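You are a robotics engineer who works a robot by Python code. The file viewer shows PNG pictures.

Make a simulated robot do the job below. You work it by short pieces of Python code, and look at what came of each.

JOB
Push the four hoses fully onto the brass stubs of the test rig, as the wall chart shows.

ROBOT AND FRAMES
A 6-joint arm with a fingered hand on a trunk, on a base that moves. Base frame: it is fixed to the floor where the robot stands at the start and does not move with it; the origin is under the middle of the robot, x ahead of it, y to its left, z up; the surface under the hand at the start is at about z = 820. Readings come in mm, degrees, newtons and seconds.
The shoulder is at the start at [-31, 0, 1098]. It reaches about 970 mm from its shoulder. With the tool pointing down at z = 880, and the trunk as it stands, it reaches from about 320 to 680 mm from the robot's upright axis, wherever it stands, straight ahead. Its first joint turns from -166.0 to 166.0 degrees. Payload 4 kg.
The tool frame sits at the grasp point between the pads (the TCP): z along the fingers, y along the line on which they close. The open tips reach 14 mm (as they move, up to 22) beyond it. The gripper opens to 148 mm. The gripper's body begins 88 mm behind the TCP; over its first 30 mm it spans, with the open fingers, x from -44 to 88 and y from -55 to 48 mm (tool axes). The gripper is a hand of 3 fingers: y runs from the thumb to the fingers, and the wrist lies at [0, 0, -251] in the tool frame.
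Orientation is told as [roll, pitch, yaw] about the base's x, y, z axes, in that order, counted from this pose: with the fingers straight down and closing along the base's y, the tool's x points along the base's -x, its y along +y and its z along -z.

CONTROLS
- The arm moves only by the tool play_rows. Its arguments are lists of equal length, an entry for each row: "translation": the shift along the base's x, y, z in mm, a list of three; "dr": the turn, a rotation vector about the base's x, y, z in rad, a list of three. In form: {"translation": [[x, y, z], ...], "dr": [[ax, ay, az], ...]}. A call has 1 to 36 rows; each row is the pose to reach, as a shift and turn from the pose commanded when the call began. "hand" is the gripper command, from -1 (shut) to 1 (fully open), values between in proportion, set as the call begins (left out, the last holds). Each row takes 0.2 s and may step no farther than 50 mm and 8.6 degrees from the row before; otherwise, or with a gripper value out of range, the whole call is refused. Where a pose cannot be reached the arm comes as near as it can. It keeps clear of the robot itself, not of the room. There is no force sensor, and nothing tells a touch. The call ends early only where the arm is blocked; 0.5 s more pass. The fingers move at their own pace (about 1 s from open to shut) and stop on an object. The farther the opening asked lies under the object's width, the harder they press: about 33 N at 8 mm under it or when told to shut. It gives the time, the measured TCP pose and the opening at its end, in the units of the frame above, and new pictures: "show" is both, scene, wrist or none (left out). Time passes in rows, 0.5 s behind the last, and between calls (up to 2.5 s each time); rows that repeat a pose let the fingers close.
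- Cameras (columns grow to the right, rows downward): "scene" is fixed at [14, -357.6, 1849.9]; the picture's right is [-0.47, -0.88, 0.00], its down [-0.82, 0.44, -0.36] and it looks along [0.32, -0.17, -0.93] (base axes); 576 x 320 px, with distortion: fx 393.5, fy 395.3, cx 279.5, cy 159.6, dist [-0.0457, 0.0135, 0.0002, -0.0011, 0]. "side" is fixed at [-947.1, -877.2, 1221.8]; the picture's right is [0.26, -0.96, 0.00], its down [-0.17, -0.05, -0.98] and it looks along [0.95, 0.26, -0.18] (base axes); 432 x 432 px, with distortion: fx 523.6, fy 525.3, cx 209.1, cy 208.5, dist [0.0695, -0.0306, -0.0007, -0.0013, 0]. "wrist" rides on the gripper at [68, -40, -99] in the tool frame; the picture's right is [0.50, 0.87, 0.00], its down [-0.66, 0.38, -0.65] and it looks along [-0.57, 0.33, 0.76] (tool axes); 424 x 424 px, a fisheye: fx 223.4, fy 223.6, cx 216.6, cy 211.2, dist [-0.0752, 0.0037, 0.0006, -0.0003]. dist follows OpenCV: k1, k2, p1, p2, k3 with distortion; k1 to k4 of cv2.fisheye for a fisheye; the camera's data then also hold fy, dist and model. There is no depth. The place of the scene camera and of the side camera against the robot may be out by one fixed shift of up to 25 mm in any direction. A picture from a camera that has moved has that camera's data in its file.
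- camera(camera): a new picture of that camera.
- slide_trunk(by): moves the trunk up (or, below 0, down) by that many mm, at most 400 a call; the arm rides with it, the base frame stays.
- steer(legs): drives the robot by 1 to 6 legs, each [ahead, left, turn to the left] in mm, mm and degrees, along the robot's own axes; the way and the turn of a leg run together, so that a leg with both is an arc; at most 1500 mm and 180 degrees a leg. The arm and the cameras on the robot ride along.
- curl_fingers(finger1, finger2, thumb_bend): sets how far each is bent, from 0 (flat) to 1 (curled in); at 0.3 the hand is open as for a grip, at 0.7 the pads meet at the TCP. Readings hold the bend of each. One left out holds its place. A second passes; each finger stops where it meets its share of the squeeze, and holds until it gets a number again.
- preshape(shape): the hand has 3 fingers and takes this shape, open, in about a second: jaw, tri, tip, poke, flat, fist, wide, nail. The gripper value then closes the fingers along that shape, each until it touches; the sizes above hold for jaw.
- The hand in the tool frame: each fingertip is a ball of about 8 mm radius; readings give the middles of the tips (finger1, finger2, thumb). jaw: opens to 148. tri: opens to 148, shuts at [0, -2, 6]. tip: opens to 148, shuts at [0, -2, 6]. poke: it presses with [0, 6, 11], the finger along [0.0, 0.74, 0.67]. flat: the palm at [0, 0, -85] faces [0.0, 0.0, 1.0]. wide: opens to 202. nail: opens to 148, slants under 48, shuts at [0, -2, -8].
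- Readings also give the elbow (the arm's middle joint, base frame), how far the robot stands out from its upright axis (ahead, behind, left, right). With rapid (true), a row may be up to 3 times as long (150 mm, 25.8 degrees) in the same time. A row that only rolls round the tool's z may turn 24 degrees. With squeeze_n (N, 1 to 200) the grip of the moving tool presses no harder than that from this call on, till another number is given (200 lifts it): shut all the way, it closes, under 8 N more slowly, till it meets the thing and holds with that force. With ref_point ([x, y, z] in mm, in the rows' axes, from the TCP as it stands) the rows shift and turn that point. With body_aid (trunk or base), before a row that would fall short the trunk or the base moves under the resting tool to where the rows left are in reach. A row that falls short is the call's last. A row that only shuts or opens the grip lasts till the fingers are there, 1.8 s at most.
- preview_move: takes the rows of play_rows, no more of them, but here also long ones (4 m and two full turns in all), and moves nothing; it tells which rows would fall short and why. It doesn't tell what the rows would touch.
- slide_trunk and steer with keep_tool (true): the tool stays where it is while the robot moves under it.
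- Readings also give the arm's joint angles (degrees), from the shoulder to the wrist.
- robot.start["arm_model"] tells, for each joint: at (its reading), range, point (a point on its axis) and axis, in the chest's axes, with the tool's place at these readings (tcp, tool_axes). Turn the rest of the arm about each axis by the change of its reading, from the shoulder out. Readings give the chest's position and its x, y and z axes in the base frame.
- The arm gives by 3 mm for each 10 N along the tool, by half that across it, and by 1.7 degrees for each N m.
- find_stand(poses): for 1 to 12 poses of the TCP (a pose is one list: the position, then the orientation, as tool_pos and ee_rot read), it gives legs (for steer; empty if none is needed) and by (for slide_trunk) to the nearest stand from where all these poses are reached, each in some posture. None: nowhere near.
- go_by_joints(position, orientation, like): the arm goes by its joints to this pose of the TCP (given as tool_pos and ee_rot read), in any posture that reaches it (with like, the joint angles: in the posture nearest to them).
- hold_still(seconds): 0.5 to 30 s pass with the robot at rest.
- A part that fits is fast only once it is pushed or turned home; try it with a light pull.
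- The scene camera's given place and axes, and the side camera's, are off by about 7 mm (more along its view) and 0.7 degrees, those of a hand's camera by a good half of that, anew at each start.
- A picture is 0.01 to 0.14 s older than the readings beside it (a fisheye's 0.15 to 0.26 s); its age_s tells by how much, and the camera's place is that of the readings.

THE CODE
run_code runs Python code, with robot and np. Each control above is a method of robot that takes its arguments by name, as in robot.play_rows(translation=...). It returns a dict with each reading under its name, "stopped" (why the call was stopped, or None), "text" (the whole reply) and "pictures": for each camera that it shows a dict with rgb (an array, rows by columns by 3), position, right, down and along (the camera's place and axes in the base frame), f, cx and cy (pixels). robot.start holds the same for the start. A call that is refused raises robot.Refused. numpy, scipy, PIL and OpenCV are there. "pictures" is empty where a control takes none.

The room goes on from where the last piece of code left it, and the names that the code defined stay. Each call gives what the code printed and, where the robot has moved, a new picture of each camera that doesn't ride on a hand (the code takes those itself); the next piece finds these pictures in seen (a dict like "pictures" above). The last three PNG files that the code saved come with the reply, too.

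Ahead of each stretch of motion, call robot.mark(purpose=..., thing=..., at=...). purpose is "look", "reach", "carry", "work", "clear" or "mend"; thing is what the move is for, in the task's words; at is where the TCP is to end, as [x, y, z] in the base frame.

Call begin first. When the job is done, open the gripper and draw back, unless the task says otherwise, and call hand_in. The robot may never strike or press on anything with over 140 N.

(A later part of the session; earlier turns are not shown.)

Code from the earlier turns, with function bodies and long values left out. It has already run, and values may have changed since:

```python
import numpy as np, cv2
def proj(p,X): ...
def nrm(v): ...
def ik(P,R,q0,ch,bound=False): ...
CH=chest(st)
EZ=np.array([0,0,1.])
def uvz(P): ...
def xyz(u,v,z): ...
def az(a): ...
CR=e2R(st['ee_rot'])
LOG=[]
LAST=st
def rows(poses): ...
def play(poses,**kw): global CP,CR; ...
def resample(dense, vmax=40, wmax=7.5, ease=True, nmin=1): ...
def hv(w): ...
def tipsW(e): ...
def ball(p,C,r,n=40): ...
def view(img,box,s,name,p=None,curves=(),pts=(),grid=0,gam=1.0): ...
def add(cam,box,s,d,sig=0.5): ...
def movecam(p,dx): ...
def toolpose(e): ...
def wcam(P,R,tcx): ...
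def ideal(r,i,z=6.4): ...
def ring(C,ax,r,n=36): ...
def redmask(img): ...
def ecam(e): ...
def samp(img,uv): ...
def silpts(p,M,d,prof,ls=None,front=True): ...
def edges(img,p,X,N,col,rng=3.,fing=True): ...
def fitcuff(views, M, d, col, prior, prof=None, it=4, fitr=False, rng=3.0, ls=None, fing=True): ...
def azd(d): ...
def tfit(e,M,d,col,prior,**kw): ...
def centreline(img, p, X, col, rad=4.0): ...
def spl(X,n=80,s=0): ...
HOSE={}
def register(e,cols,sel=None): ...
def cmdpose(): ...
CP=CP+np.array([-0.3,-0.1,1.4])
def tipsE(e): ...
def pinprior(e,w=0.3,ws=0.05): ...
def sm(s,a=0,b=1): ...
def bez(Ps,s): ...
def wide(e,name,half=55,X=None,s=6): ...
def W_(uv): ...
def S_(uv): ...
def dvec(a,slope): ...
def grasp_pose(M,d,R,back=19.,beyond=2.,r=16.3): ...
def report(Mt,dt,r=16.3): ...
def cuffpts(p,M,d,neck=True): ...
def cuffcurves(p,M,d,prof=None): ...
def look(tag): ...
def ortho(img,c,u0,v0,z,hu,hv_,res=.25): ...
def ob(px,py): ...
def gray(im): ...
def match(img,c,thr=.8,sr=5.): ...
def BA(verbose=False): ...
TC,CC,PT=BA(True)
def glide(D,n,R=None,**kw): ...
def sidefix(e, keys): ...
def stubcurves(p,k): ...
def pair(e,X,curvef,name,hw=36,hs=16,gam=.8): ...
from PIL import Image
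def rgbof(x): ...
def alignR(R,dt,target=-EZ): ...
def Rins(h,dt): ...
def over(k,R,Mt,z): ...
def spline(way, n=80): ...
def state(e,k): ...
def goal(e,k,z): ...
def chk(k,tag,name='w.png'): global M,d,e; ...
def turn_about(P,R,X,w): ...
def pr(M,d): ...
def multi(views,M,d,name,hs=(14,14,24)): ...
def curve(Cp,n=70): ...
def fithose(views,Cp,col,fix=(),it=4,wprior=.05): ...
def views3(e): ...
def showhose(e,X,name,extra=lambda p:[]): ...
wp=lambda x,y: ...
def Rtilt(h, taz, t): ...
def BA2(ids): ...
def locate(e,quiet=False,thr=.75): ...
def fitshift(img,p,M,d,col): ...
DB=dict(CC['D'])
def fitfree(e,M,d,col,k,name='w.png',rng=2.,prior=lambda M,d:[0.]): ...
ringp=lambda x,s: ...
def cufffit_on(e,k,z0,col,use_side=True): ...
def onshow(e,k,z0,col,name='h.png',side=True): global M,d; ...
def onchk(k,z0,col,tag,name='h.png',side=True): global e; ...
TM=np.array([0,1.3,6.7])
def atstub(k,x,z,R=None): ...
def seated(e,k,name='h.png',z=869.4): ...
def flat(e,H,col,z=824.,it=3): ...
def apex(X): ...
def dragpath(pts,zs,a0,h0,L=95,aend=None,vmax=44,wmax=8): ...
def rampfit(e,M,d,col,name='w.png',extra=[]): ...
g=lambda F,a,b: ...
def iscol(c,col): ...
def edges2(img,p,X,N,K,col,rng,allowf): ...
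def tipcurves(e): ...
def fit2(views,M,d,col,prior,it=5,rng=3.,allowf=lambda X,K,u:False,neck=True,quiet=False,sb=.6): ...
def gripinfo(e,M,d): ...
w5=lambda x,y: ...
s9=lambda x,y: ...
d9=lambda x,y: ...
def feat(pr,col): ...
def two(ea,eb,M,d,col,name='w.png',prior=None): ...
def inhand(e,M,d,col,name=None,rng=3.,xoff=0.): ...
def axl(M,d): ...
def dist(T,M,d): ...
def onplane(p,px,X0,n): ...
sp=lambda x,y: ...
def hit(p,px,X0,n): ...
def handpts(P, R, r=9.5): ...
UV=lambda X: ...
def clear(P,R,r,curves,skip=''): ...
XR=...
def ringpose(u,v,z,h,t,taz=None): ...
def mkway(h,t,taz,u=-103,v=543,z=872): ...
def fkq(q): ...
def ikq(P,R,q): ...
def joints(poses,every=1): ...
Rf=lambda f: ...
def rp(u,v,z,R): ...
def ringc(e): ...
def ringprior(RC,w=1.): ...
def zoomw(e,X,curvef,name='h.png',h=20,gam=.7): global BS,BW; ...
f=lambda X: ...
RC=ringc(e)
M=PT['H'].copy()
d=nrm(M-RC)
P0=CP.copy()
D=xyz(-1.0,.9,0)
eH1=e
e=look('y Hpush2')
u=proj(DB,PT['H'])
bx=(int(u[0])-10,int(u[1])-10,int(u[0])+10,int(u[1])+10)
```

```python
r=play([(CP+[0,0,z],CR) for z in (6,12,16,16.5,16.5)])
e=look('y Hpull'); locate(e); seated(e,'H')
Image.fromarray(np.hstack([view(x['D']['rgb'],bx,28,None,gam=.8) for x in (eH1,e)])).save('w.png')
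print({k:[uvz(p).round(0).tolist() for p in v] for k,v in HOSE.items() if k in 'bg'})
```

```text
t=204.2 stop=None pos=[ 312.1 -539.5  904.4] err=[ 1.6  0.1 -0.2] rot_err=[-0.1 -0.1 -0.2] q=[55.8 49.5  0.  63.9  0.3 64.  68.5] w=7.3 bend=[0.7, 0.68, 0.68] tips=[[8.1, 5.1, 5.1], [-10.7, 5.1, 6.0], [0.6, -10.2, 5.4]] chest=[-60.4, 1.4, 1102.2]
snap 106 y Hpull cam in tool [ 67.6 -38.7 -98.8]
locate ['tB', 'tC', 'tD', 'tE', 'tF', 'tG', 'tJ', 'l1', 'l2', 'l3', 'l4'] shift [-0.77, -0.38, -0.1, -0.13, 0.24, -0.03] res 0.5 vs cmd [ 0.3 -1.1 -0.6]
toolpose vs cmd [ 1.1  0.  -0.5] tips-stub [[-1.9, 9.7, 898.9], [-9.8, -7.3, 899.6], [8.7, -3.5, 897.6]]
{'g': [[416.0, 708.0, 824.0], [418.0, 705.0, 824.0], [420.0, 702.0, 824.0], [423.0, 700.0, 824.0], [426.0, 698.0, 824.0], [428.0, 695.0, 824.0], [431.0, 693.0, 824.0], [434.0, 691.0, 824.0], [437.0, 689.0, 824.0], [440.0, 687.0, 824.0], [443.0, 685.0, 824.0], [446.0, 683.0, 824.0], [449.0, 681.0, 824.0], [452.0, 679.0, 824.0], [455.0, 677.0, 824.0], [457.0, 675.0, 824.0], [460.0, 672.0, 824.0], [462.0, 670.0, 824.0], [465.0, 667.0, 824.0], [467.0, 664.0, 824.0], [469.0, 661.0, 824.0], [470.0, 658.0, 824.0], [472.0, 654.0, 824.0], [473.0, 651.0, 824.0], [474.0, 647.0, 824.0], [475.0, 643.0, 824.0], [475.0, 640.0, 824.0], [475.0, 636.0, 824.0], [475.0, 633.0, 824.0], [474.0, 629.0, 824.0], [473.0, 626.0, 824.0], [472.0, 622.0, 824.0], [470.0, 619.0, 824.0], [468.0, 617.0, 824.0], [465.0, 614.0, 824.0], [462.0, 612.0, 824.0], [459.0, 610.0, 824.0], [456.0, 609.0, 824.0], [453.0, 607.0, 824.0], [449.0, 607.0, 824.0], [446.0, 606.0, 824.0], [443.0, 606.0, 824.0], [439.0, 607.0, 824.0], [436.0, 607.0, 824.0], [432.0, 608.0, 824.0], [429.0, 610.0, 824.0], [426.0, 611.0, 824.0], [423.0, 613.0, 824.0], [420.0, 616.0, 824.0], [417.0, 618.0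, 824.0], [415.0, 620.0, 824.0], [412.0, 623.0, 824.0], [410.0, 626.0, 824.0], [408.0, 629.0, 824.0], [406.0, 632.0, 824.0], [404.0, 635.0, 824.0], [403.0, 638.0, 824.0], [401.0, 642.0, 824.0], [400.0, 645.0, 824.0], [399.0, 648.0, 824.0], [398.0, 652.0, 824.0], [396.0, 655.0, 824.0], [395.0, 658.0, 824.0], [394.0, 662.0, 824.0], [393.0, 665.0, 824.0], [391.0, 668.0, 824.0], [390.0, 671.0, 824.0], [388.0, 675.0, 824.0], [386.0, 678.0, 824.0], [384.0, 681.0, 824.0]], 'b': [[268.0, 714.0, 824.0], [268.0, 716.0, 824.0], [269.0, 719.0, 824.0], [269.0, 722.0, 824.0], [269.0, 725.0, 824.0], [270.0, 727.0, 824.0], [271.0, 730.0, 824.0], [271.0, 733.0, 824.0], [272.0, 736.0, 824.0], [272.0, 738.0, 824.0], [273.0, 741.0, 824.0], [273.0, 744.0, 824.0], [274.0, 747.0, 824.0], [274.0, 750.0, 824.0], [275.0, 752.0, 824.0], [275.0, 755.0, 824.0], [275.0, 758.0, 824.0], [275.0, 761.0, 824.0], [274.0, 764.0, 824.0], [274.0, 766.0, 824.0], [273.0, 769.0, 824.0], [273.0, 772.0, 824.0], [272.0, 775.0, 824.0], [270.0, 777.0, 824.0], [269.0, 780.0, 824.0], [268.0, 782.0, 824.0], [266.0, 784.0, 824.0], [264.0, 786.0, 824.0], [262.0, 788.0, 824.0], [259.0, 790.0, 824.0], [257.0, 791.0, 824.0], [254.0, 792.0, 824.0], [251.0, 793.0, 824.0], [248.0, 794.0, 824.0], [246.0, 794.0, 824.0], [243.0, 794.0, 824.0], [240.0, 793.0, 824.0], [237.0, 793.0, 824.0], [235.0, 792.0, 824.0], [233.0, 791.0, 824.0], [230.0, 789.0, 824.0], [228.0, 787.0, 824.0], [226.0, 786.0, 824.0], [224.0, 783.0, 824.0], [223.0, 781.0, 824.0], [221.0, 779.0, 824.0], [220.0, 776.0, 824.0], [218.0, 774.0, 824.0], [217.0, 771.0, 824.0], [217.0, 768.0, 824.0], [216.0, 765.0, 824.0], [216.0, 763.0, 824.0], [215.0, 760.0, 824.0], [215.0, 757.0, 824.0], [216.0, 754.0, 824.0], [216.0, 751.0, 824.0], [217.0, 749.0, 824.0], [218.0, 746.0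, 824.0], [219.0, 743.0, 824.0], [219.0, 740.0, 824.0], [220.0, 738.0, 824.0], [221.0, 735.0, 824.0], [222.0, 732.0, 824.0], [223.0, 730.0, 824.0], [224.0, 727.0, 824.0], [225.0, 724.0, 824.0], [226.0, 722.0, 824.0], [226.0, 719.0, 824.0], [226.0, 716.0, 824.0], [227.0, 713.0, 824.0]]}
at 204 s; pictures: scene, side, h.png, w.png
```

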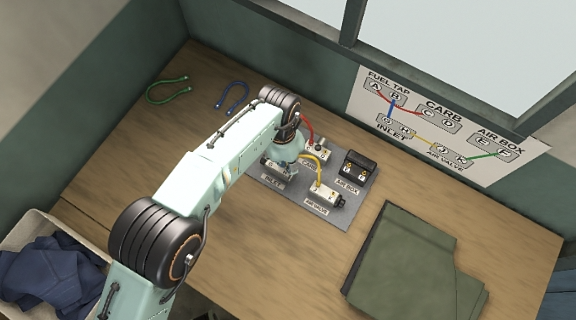

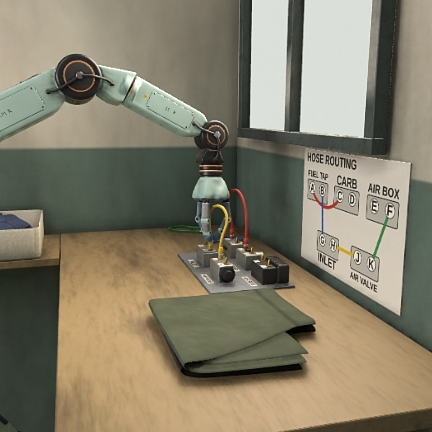

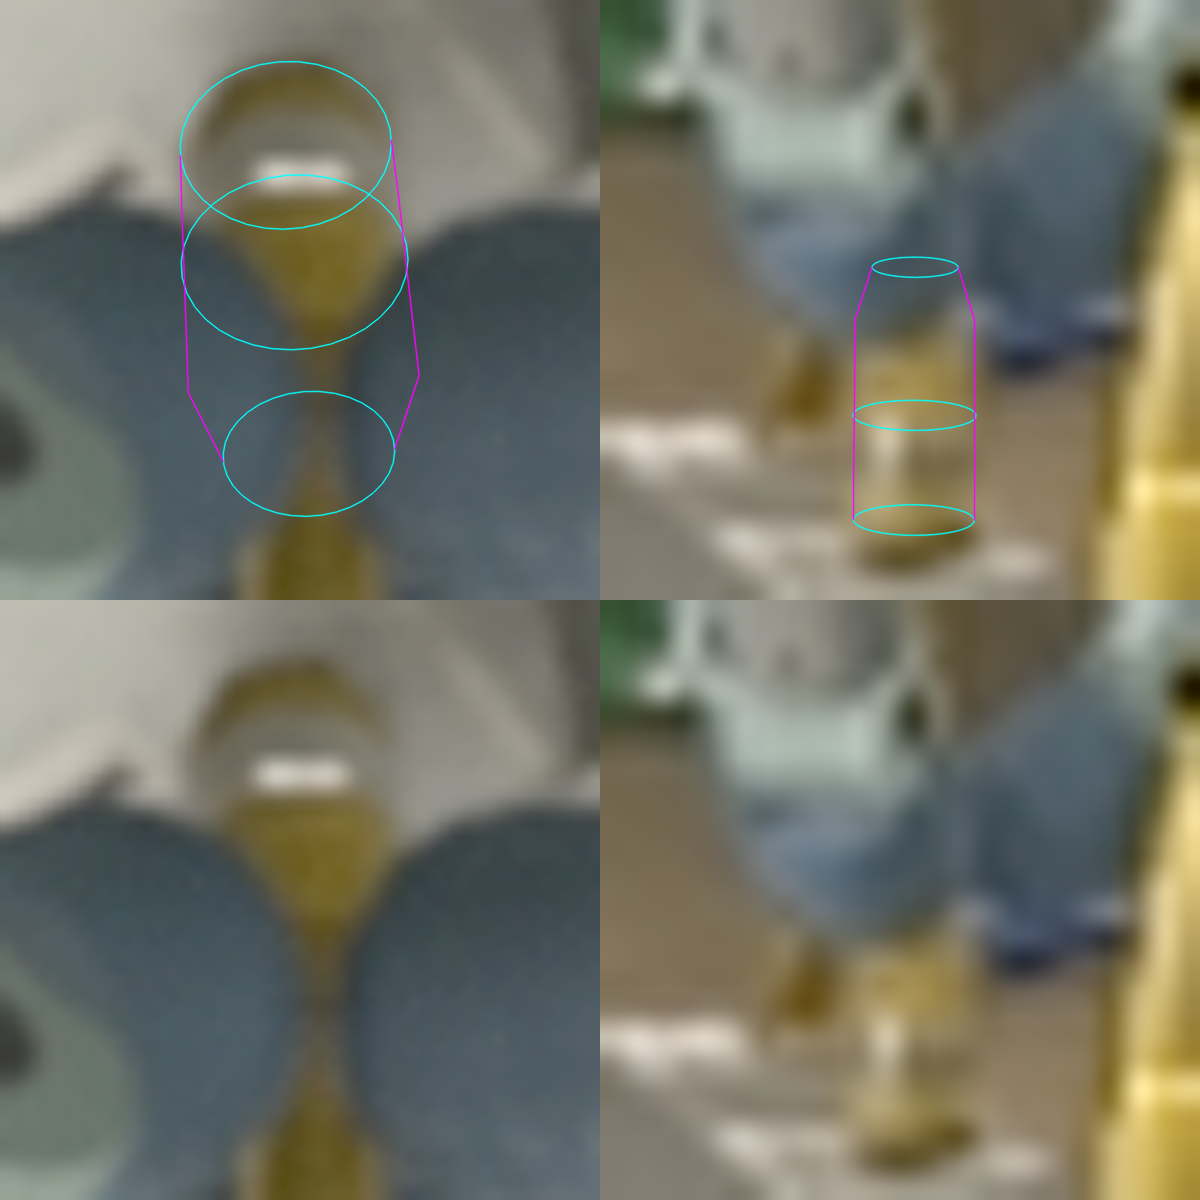

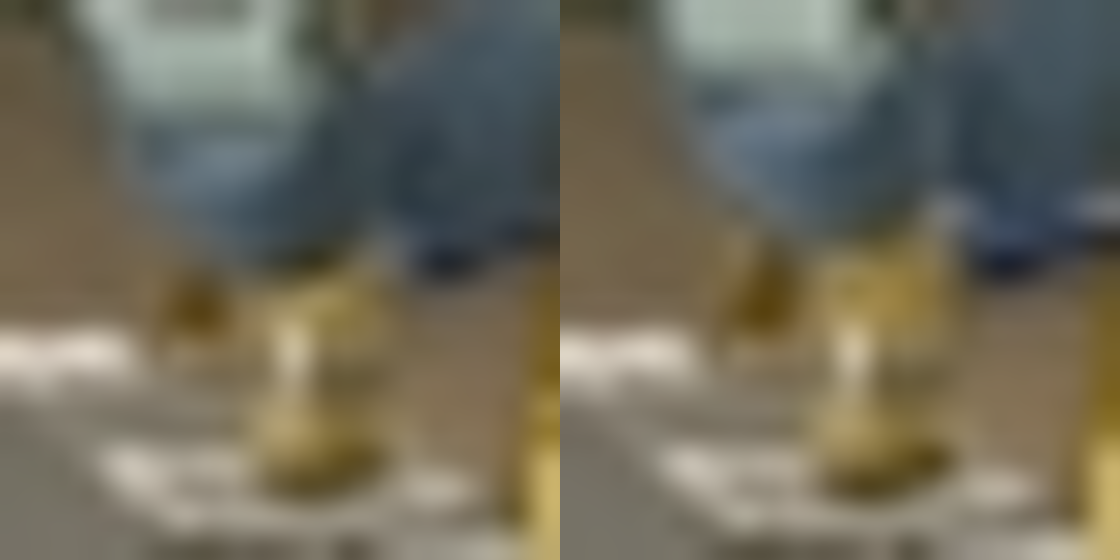

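```python
print(LAST['stands out'],LAST['trunk travel left (down, up)'],LAST['robot x, y, heading'])
for c in 'bg':
    A,a=apex(HOSE[c]); print(c,uvz(A),a)
e0=LOG[0]
im=e['S']['rgb']; Image.fromarray(cv2.resize(im,None,fx=2.2,fy=2.2,interpolation=cv2.INTER_CUBIC)).save('w.png')
im=e['D']['rgb']; Image.fromarray(cv2.resize(im,None,fx=2.2,fy=2.2,interpolation=cv2.INTER_CUBIC)).save('h.png')
```

```text
[434.0, 293.0, 357.0, 591.0] [-250.0, 67.0] [-0.4, 1.0, 0.2]
b [242.8 793.8 824. ] 119.02641247726855
g [465.1 614.2 824. ] -97.02126878581313
at 204 s; pictures: w.png, h.png
```

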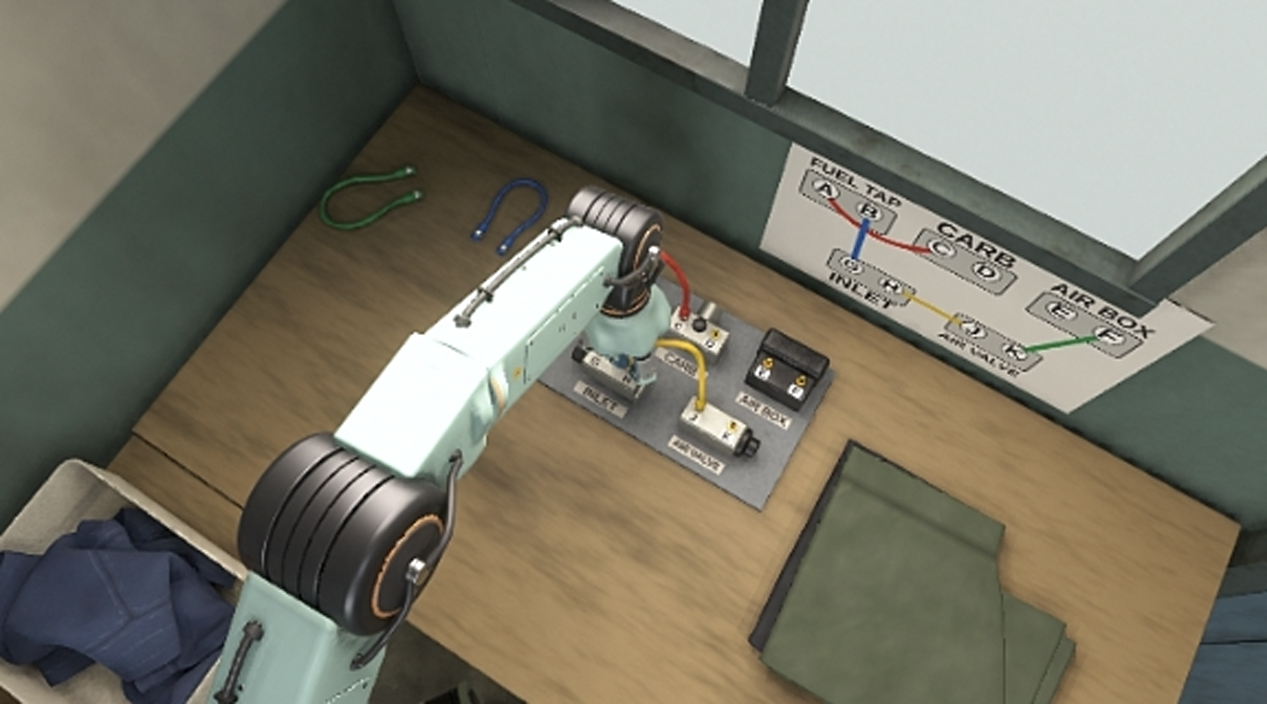

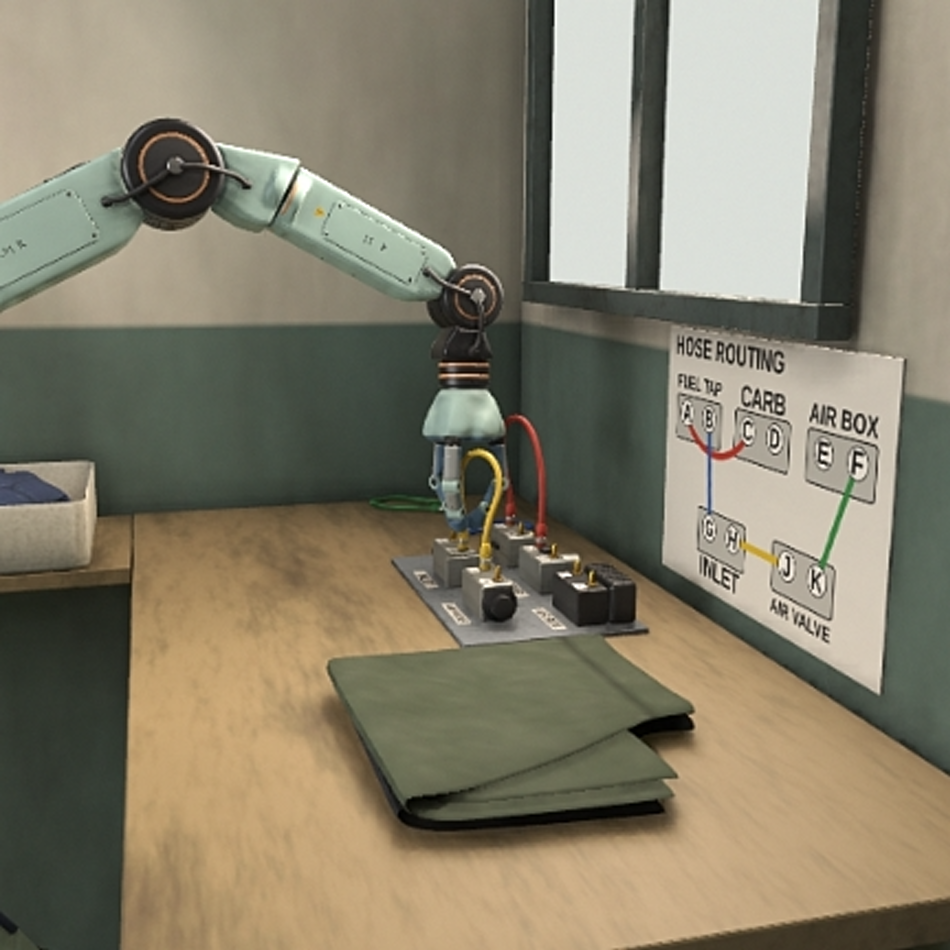

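```python
def body(c):
    H=UV(np.array(HOSE[c]))[:,:2]
    t0=nrm(H[0]-H[4]); t1=nrm(H[-1]-H[-5])
    B=np.vstack([H[0]+t0*np.array([27,21,15,9,4])[:,None],H,H[-1]+t1*np.array([4,9,15,21,27])[:,None]])
    s=np.r_[0,np.cumsum(np.linalg.norm(np.diff(B,axis=0),axis=1))]; ss=np.linspace(0,s[-1],240)
    B=np.c_[np.interp(ss,s,B[:,0]),np.interp(ss,s,B[:,1])]; return B,ss
def simdrag(c,path,mu,rh=19.,wc=2.):
    B,ss=body(c); w=np.where((ss<27)|(ss>ss[-1]-27),wc,1.); G=(B*w[:,None]).sum(0)/w.sum(); L=B-G
    rho=(np.linalg.norm(L,axis=1)*w).sum()/w.sum(); th=0.; hist=[]
    for i in range(1,len(path)):
        p=path[i]; vp=path[i]-path[i-1]
        Rm=np.array([[np.cos(th),-np.sin(th)],[np.sin(th),np.cos(th)]]); W=G+L@Rm.T
        D=np.linalg.norm(W-p,axis=1); j=D.argmin()
        if D[j]<rh:
            n=(W[j]-p)/D[j]; t=np.array([-n[1],n[0]]); r_=W[j]-G; k=np.array([-r_[1],r_[0]])
            A=np.eye(2)+np.outer(k,k)/rho**2; pen=rh-D[j]
            vv=n*pen+t*(vp@t); f=np.linalg.solve(A,vv)
            if abs(f@t)>mu*(f@n):
                f=n+t*mu*np.sign(f@t); f=f*pen/(n@A@f)
            G=G+f; th+=(k@f)/rho**2
        if i%40==0 or i==len(path)-1: hist.append(G+L@np.array([[np.cos(th),np.sin(th)],[-np.sin(th),np.cos(th)]]))
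    return hist
from scipy.interpolate import CubicSpline as CS_
def path2(pts,n=320):
    pts=np.array(pts,float); s=np.r_[0,np.cumsum(np.linalg.norm(np.diff(pts,axis=0),axis=1))]; return CS_(s,pts,bc_type='natural')(np.linspace(0,s[-1],n))
def showdrag(c,pts,name='w.png'):
    ims=[]; P=path2(pts)
    for mu,wc in ((.1,2),(.4,1.2),(1.,2.5)):
        im=np.full((800,640,3),255,np.uint8); px=lambda q:np.round(np.c_[(500-q[:,0])*1.4,(860-q[:,1])*1.4]).astype(np.int32)
        cv2.polylines(im,[px(np.array([[117,563],[117,763],[-222,763],[-222,563.]]))],True,(0,0,0),1)
        hist=simdrag(c,P,mu,wc=wc)
        for k,W in enumerate([body(c)[0]]+hist): cv2.polylines(im,[px(W)],False,(200-20*k,200-20*k,255),1 if k<len(hist) else 4)
        cv2.polylines(im,[px(P)],False,(255,0,0),1); ims.append(im)
        W=hist[-1]; X=np.array([xyz(a,b,824) for a,b in W]); A,a=apex(X); print(mu,'apex',uvz(A).round(0),'az %.0f'%a,'min u %.0f'%min(h[:,0].min() for h in hist))
    Image.fromarray(np.hstack(ims)).save(name)
showdrag('b',[(241,762),(205,757),(172,722),(160,670),(164,610),(170,555)])
```

```text
0.1 apex [117. 567. 824.] az 39 min u 113
0.4 apex [121. 578. 824.] az 51 min u 117
1.0 apex [114. 567. 824.] az 39 min u 110
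at 204 s; pictures: w.png
```

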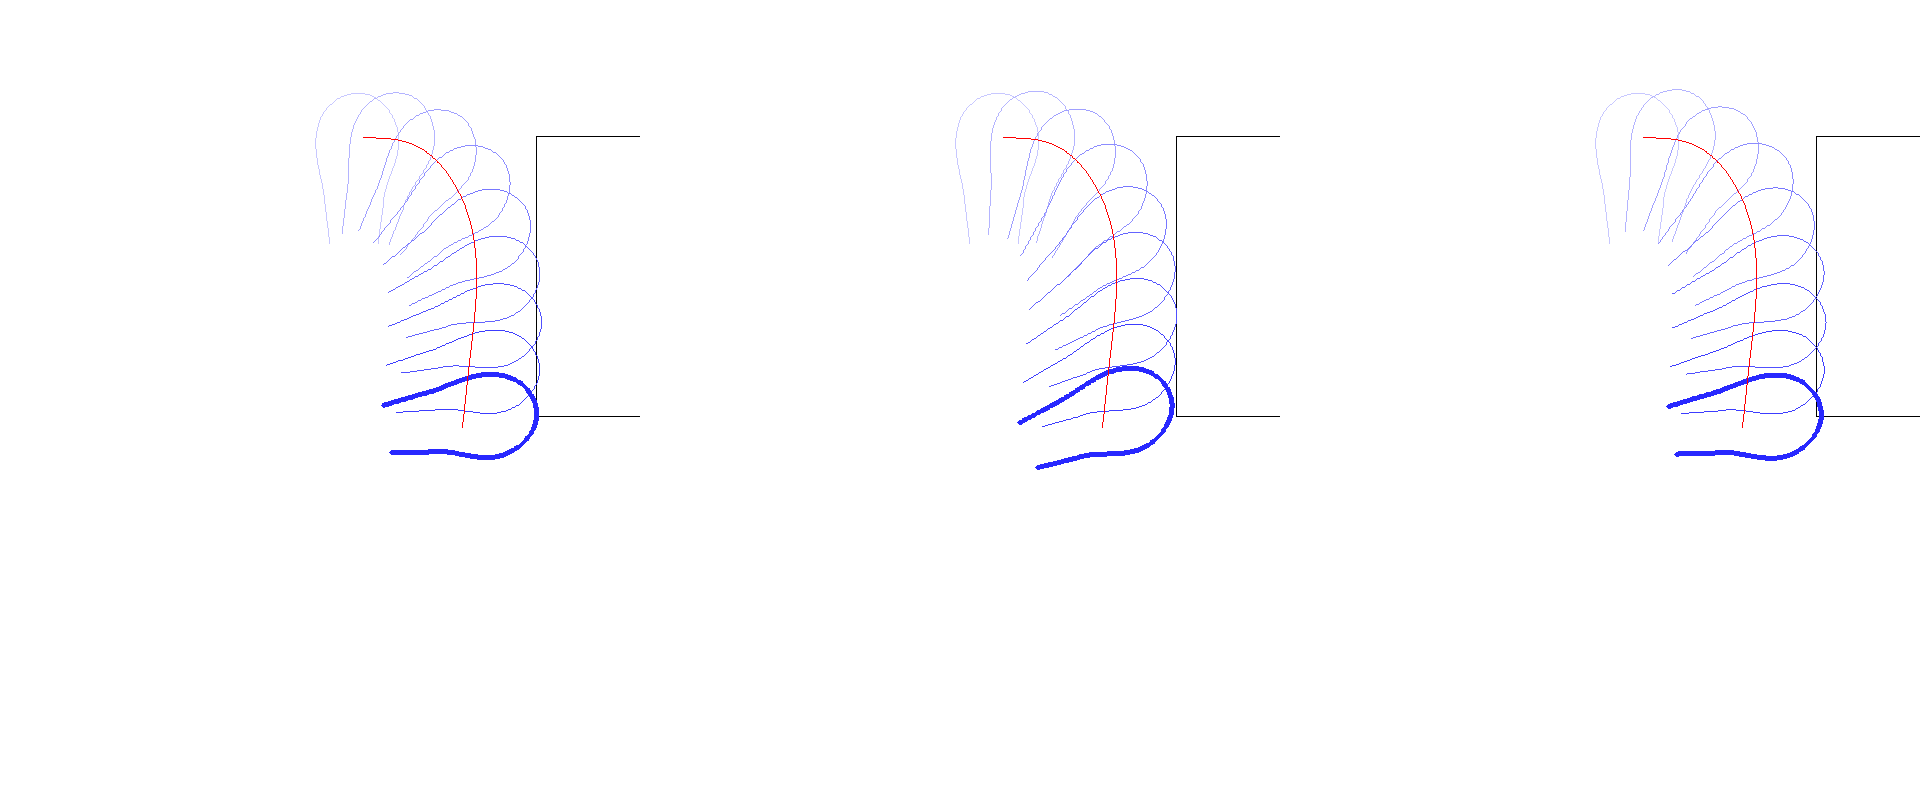

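```python
ptsB=[(243,764),(212,760),(186,727),(179,670),(181,590),(172,505)]
showdrag('b',ptsB)
SH=np.array([-26,-16.])
def hookpose(u,v,h,t,z0=821.2,taz=None):
    taz=azd(xyz(*(SH-[u,v]),0)) if taz is None else taz
    R=Rtilt(h,taz,t); T=np.array([[7,4,6],[-7,4,6],[0,-8,6.]])@R.T
    low=np.argsort(T[:,2]); P=xyz(u,v,0)-T.mean(0)*[1,1,0]; P[2]=z0+8-T[low[0],2]
    return (P,R)
for t in (26,28,30):
    P,R=hookpose(243,764,78,t); q,er=ik(P,R,[30,60,0,30,0,60,60],CH); print(t,q.round(0),round(er,1),azd(xyz(*(SH-[243,764]),0)))
```

```text
0.1 apex [136. 509. 824.] az 22 min u 130
0.4 apex [127. 529. 824.] az 53 min u 126
1.0 apex [119. 519. 824.] az 41 min u 119
26 [40. 71.  0. 31.  7. 45. 60.] 0.0 140.12786979811722
28 [40. 69.  0. 37.  8. 40. 59.] 0.0 140.12786979811722
30 [40. 67.  0. 42.  8. 35. 58.] 0.0 140.12786979811722
at 204 s; pictures: w.png
```

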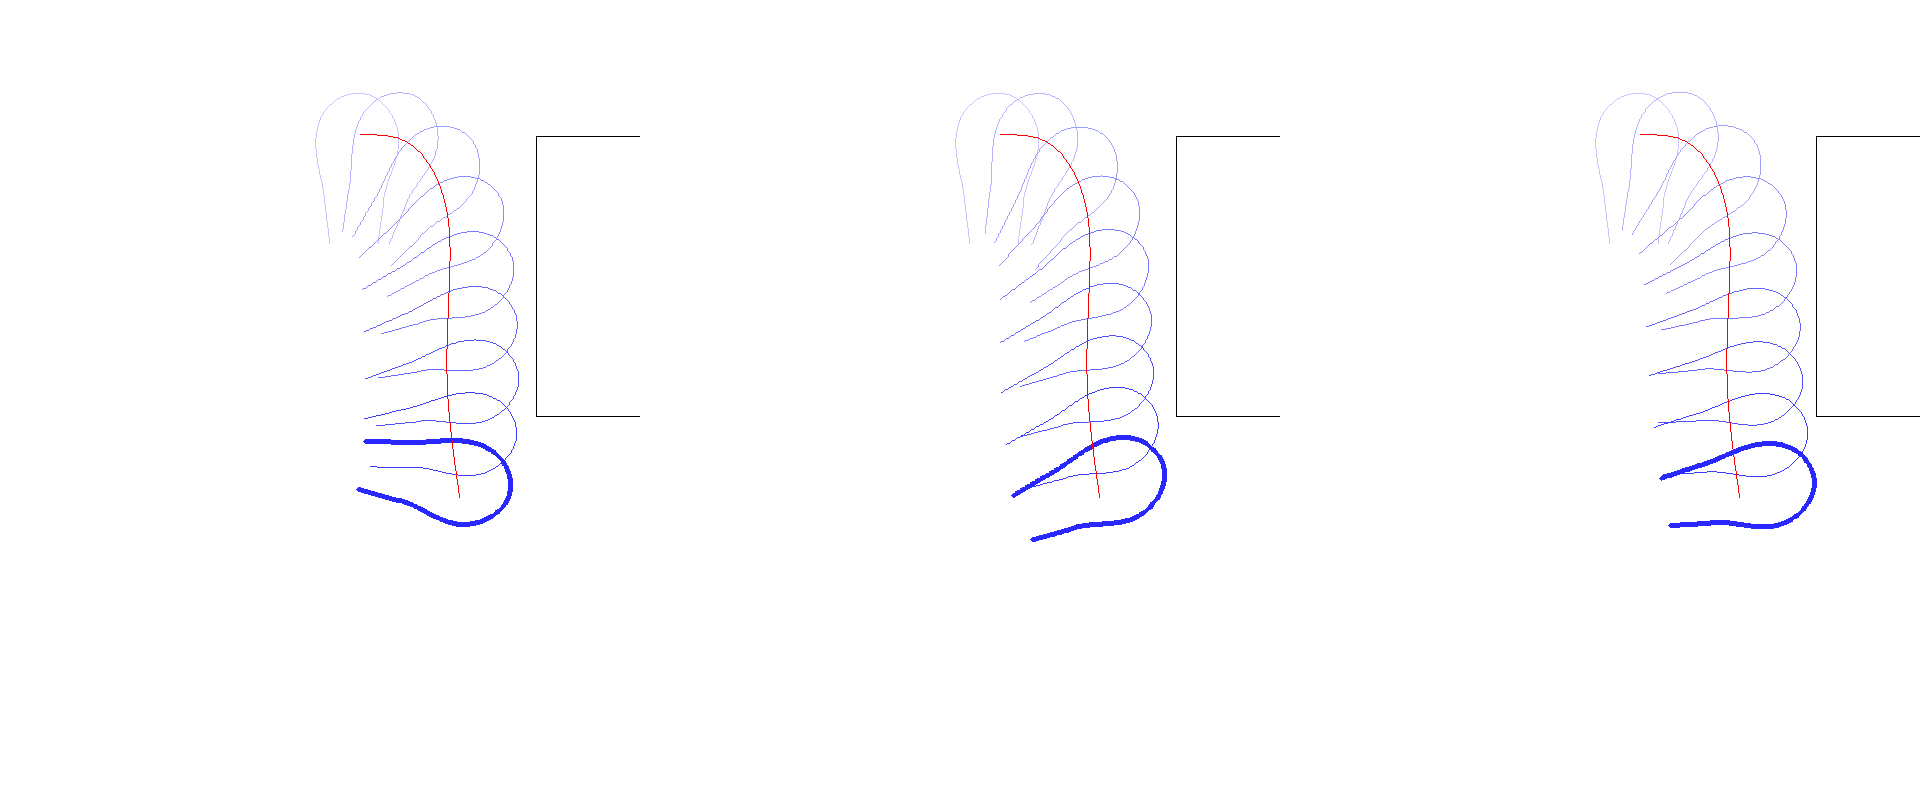

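```python
r=play([(CP+[0,0,2.8],CR)]*2)
e=look('y Hpull2'); locate(e); seated(e,'H')
Cp=[xyz(-12.5,621,900),xyz(-10,620,930),xyz(-25,630,960),xyz(-55,650,968),xyz(-85,650,950),xyz(-100,630,920),xyz(-102,621,900)]
Cp,Xy=fithose(views3(e),Cp,'y',fix=(0,6),wprior=.12); print([uvz(c).round(0).tolist() for c in Cp]); showhose(e,Xy,'w.png')
c=uvz(CP+CR@TM); print(c)
way=[(CP,CR),(CP+az(60)*18+[0,0,4],CR),(CP+az(60)*42+[0,0,14],CR)]
ex=resample(spline(way),vmax=20,wmax=7)
P1,R1=hookpose(243,764,78,25); hov=(P1+R1@np.array([0,0,-1.])*8+[0,0,22],R1)
way=[ex[-1],ringpose(110,605,920,62,12,120),ringpose(200,680,900,72,20,138),hov]
tr=resample(spline(way),vmax=45,wmax=7)
for P,R in ex: print(uvz(P).round(0),clear(P,R,21,{'y':Xy,'r':XR},'HJ'))
for P,R in tr: print(uvz(P).round(0),clear(P,R,15,{'y':Xy,'r':XR},'HJ'))
tt,dd=rows(ex+tr+[(P1,R1)]); print(robot.preview_move(translation=tt,dr=dd)['text'])
```

```text
t=204.7 stop=None pos=[ 311.1 -540.   905.6] err=[ 0.6 -0.4 -1.8] rot_err=[-0.   0.  -0.3] q=[55.8 49.4  0.  63.8  0.3 64.2 68.4] w=6.0 bend=[0.7, 0.68, 0.68] tips=[[8.1, 5.1, 5.1], [-10.7, 5.1, 6.0], [0.1, -10.0, 5.6]] chest=[-60.3, 1.2, 1102.1]
snap 107 y Hpull2 cam in tool [ 68.4 -39.9 -99.3]
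locate ['tB', 'tC', 'tD', 'tE', 'tF', 'tG', 'tJ', 'l1', 'l2', 'l3', 'l4'] shift [-0.49, 0.16, -0.85, -0.18, 0.19, -0.02] res 0.69 vs cmd [ 0.6 -1.3 -2.7]
toolpose vs cmd [ 0.9  0.2 -1.9] tips-stub [[-1.6, 9.6, 899.5], [-9.5, -7.5, 900.2], [8.6, -4.0, 898.1]]
hose fit [50, 12, 12] rms 0.27 length 203
[[-13.0, 621.0, 900.0], [-22.0, 622.0, 945.0], [-36.0, 644.0, 946.0], [-80.0, 643.0, 967.0], [-88.0, 639.0, 945.0], [-99.0, 624.0, 917.0], [-102.0, 620.0, 900.0]]
box (274, 139) s 10.34
box (188, 200) s 10.34
box (190, 182) s 4.17
[-14.8 622.8 900.9]
[ -9. 620. 908.] {'y': (6, 'f20'), 'r': (21, 'cam'), 'rig': (19, 'th0', 'G')}
[  0. 615. 911.] {'y': (5, 'f20'), 'r': (27, 'cam'), 'rig': (18, 'th0', 'G')}
[ 12. 609. 915.] {'y': (11, 'f20'), 'r': (36, 'cam'), 'rig': (23, 'th0', 'G')}
[ 20. 604. 919.] {'y': (19, 'f20'), 'r': (44, 'cam'), 'rig': (24, 'f10', 'G')}
[ 24. 602. 921.] {'y': (22, 'f21'), 'r': (48, 'cam'), 'rig': (24, 'f10', 'G')}
[ 35. 600. 923.] {'y': (29, 'f21'), 'r': (59, 'cam'), 'rig': (25, 'f10', 'G')}
[ 60. 597. 925.] {'y': (49, 'f21'), 'r': (65, 'f12'), 'rig': (38, 'f10', 'G')}
[ 92. 598. 927.] {'y': (76, 'f21'), 'r': (66, 'f12'), 'rig': (47, 'f20', 'inlet')}
[127. 610. 925.] {'y': (100, 'f22'), 'r': (70, 'f12'), 'rig': (63, 'f20', 'inlet')}
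[159. 632. 920.] {'y': (123, 'f22'), 'r': (78, 'f11'), 'rig': (77, 'f20', 'plate')}
[186. 660. 912.] {'y': (147, 'f22'), 'r': (83, 'f21'), 'rig': (68, 'f20', 'plate')}
[209. 690. 901.] {'y': (171, 'f22'), 'r': (78, 'f22'), 'rig': (54, 'th0', 'b2')}
[226. 722. 885.] {'y': (195, 'f22'), 'r': (83, 'f22'), 'rig': (41, 'f20', 'plate')}
[237. 747. 872.] {'y': (206, 'palm'), 'r': (89, 'palm'), 'rig': (28, 'f20', 'plate')}
[241. 758. 866.] {'y': (212, 'palm'), 'r': (91, 'palm'), 'rig': (21, 'f20', 'plate')}
every row is in reach
fingertips at the last pose, as now bent (base frame): [[609.0, -534.0, 836.0], [593.0, -532.0, 828.0], [606.0, -519.0, 829.0]]
at 205 s; pictures: scene, side, h.png, w.png
```

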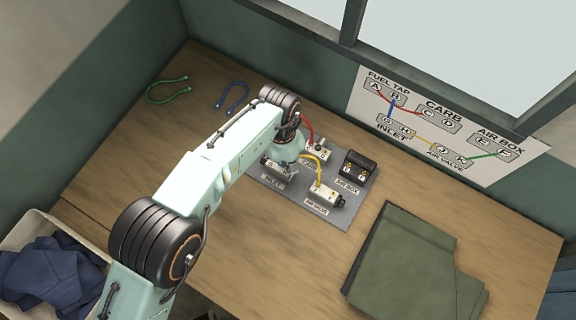

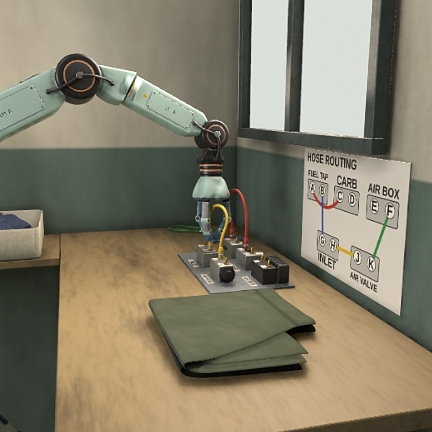

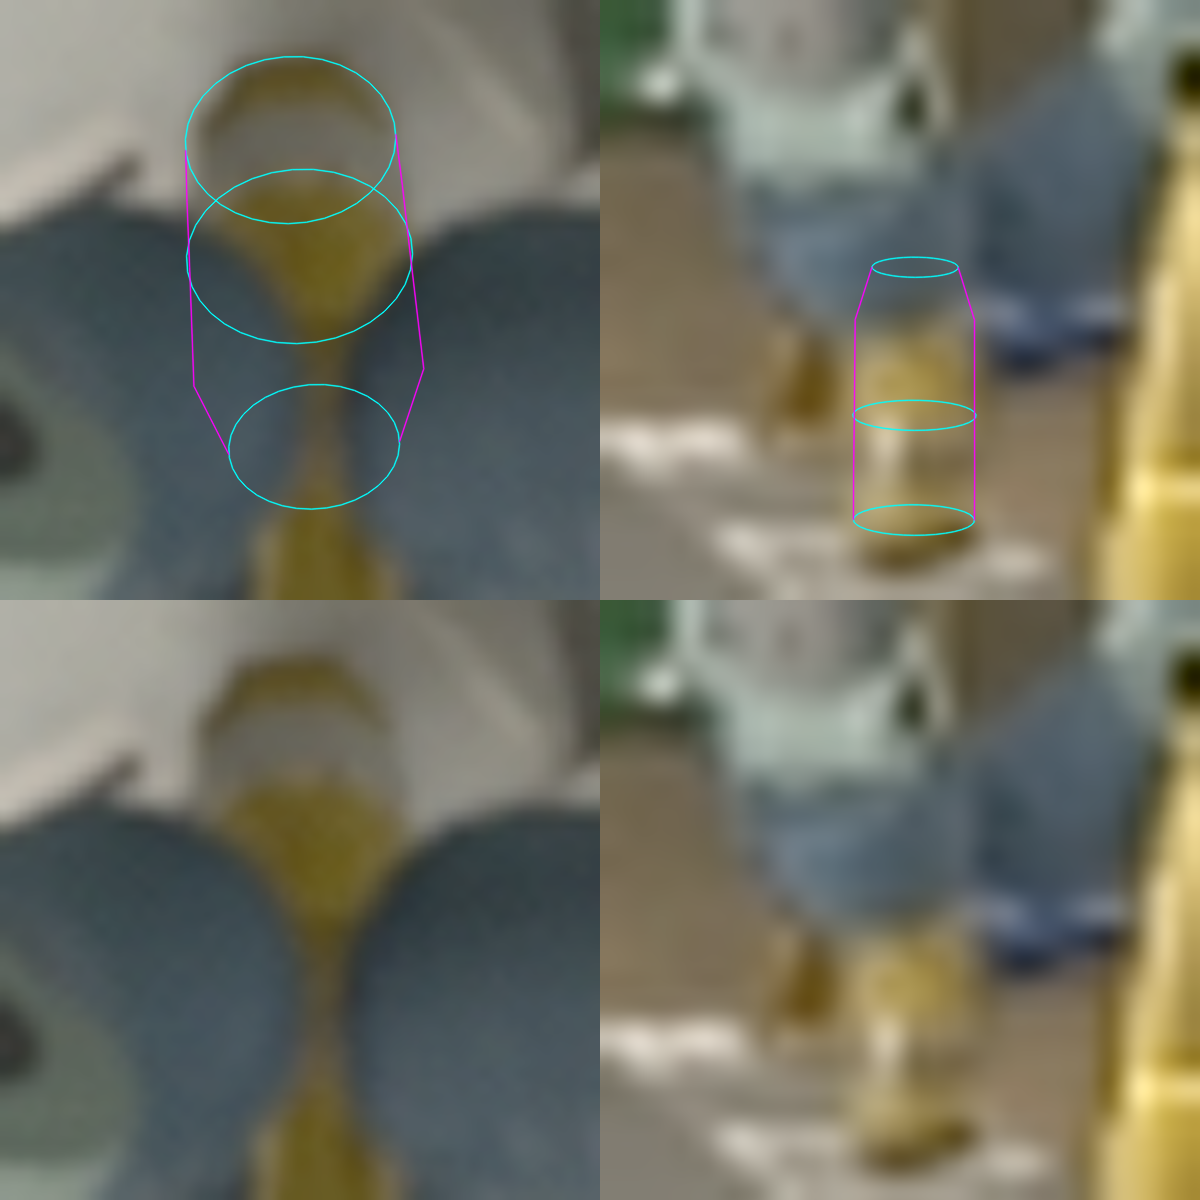

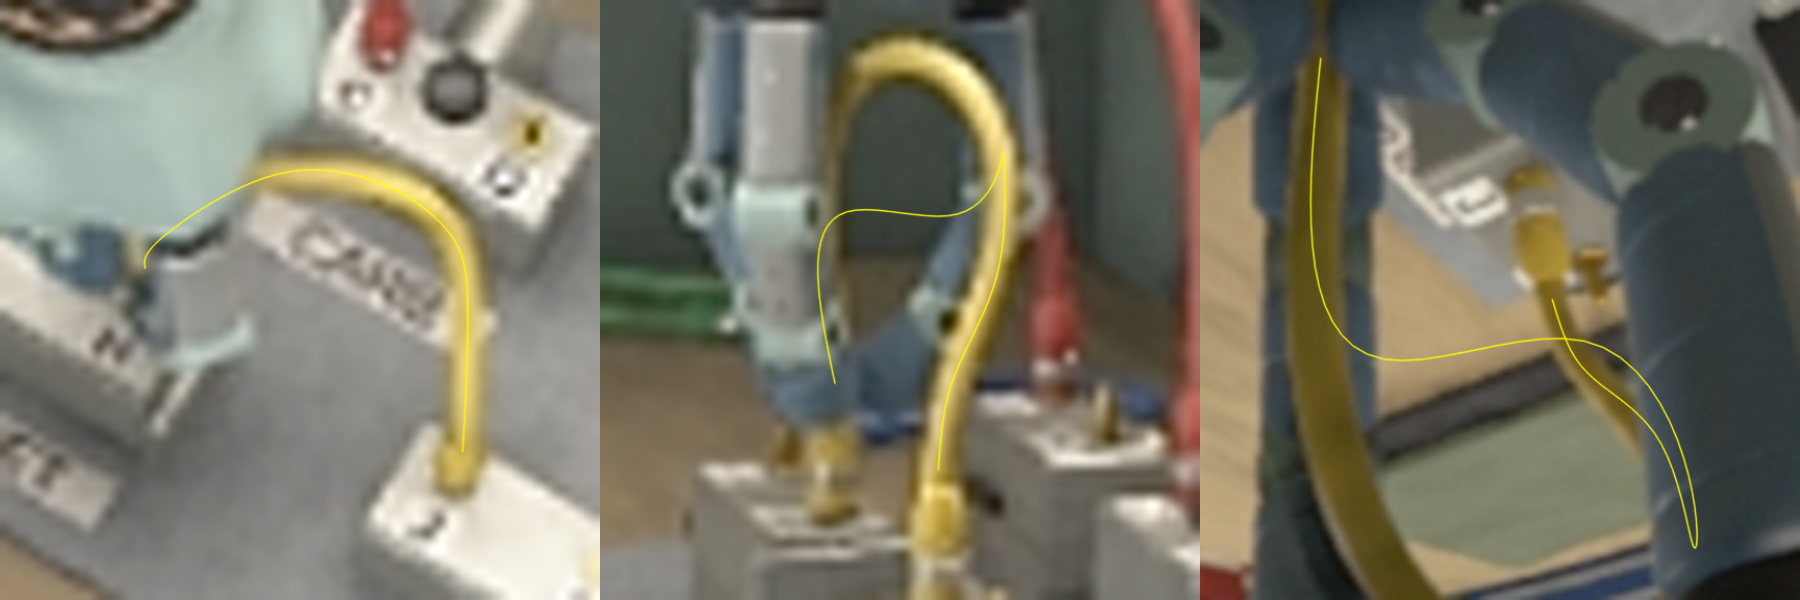

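```python
robot.mark(purpose='clear',thing='yellow hose',at=ex[-1][0].tolist())
r=play([(CP,CR)]+ex,hand=hv(26))
robot.mark(purpose='reach',thing='blue hose',at=hov[0].tolist())
r=play(tr+[tr[-1]]*2,hand=-1,squeeze_n=10)
e=look('b hover')
try: locate(e)
except Exception as ex_: print(ex_)
def showtab(e,X,name='w.png',extra=[]):
    im=view(e['p']['rgb'],(0,0,424,424),2,None,e['cam'],[(X,1)]+extra,gam=.8)
    u=proj(CC['S'],X); c=(u.min(0)+u.max(0))/2; bx=(int(c[0])-53,int(c[1])-53,int(c[0])+53,int(c[1])+53)
    Image.fromarray(np.hstack([im,view(e['S']['rgb'],bx,8,None,CC['S'],[(X,1)]+extra,gam=.8)])).save(name); print(bx)
showtab(e,np.array(HOSE['b']),extra=[(ring(xyz(243,764,824),EZ,17),1)])
wide(e,'wd.png',45,PT['H']+[0,0,30],7)
```

```text
t=207.0 stop=None pos=[ 331.  -501.7  919.9] err=[-0.5  1.6 -1.5] rot_err=[-0.1 -0.2 -0.3] q=[52.5 44.8  0.  69.6  0.1 62.9 71.8] w=26.5 bend=[0.63, 0.63, 0.63] tips=[[18.4, 11.0, 6.0], [-18.0, 10.9, 5.6], [0.5, -21.0, 6.0]] chest=[-60.4, 1.1, 1102.2]
t=209.5 stop=None pos=[ 599.  -524.6  864.7] err=[ 0.8  0.3 -1. ] rot_err=[-0.1  0.1 -0.2] q=[39.9 68.9  0.  30.9  6.5 48.6 60.7] w=0.1 bend=[0.7, 0.7, 0.7] tips=[[6.1, 3.9, 5.9], [-4.9, 4.3, 7.7], [-0.3, -6.1, 6.5]] chest=[-60.5, 1.3, 1102.2]
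snap 108 b hover cam in tool [ 69.4 -41.  -97.8]
locate [] shift [0.0, 0.0, 0.0, 0.0, 0.0, 0.0] res None vs cmd [ 2.1 -1.3 -1.8]
(180, 41, 286, 147)
S box (243, 118) s 7
D box (165, 187) s 7
at 210 s; pictures: scene, side, w.png, wd.png
```

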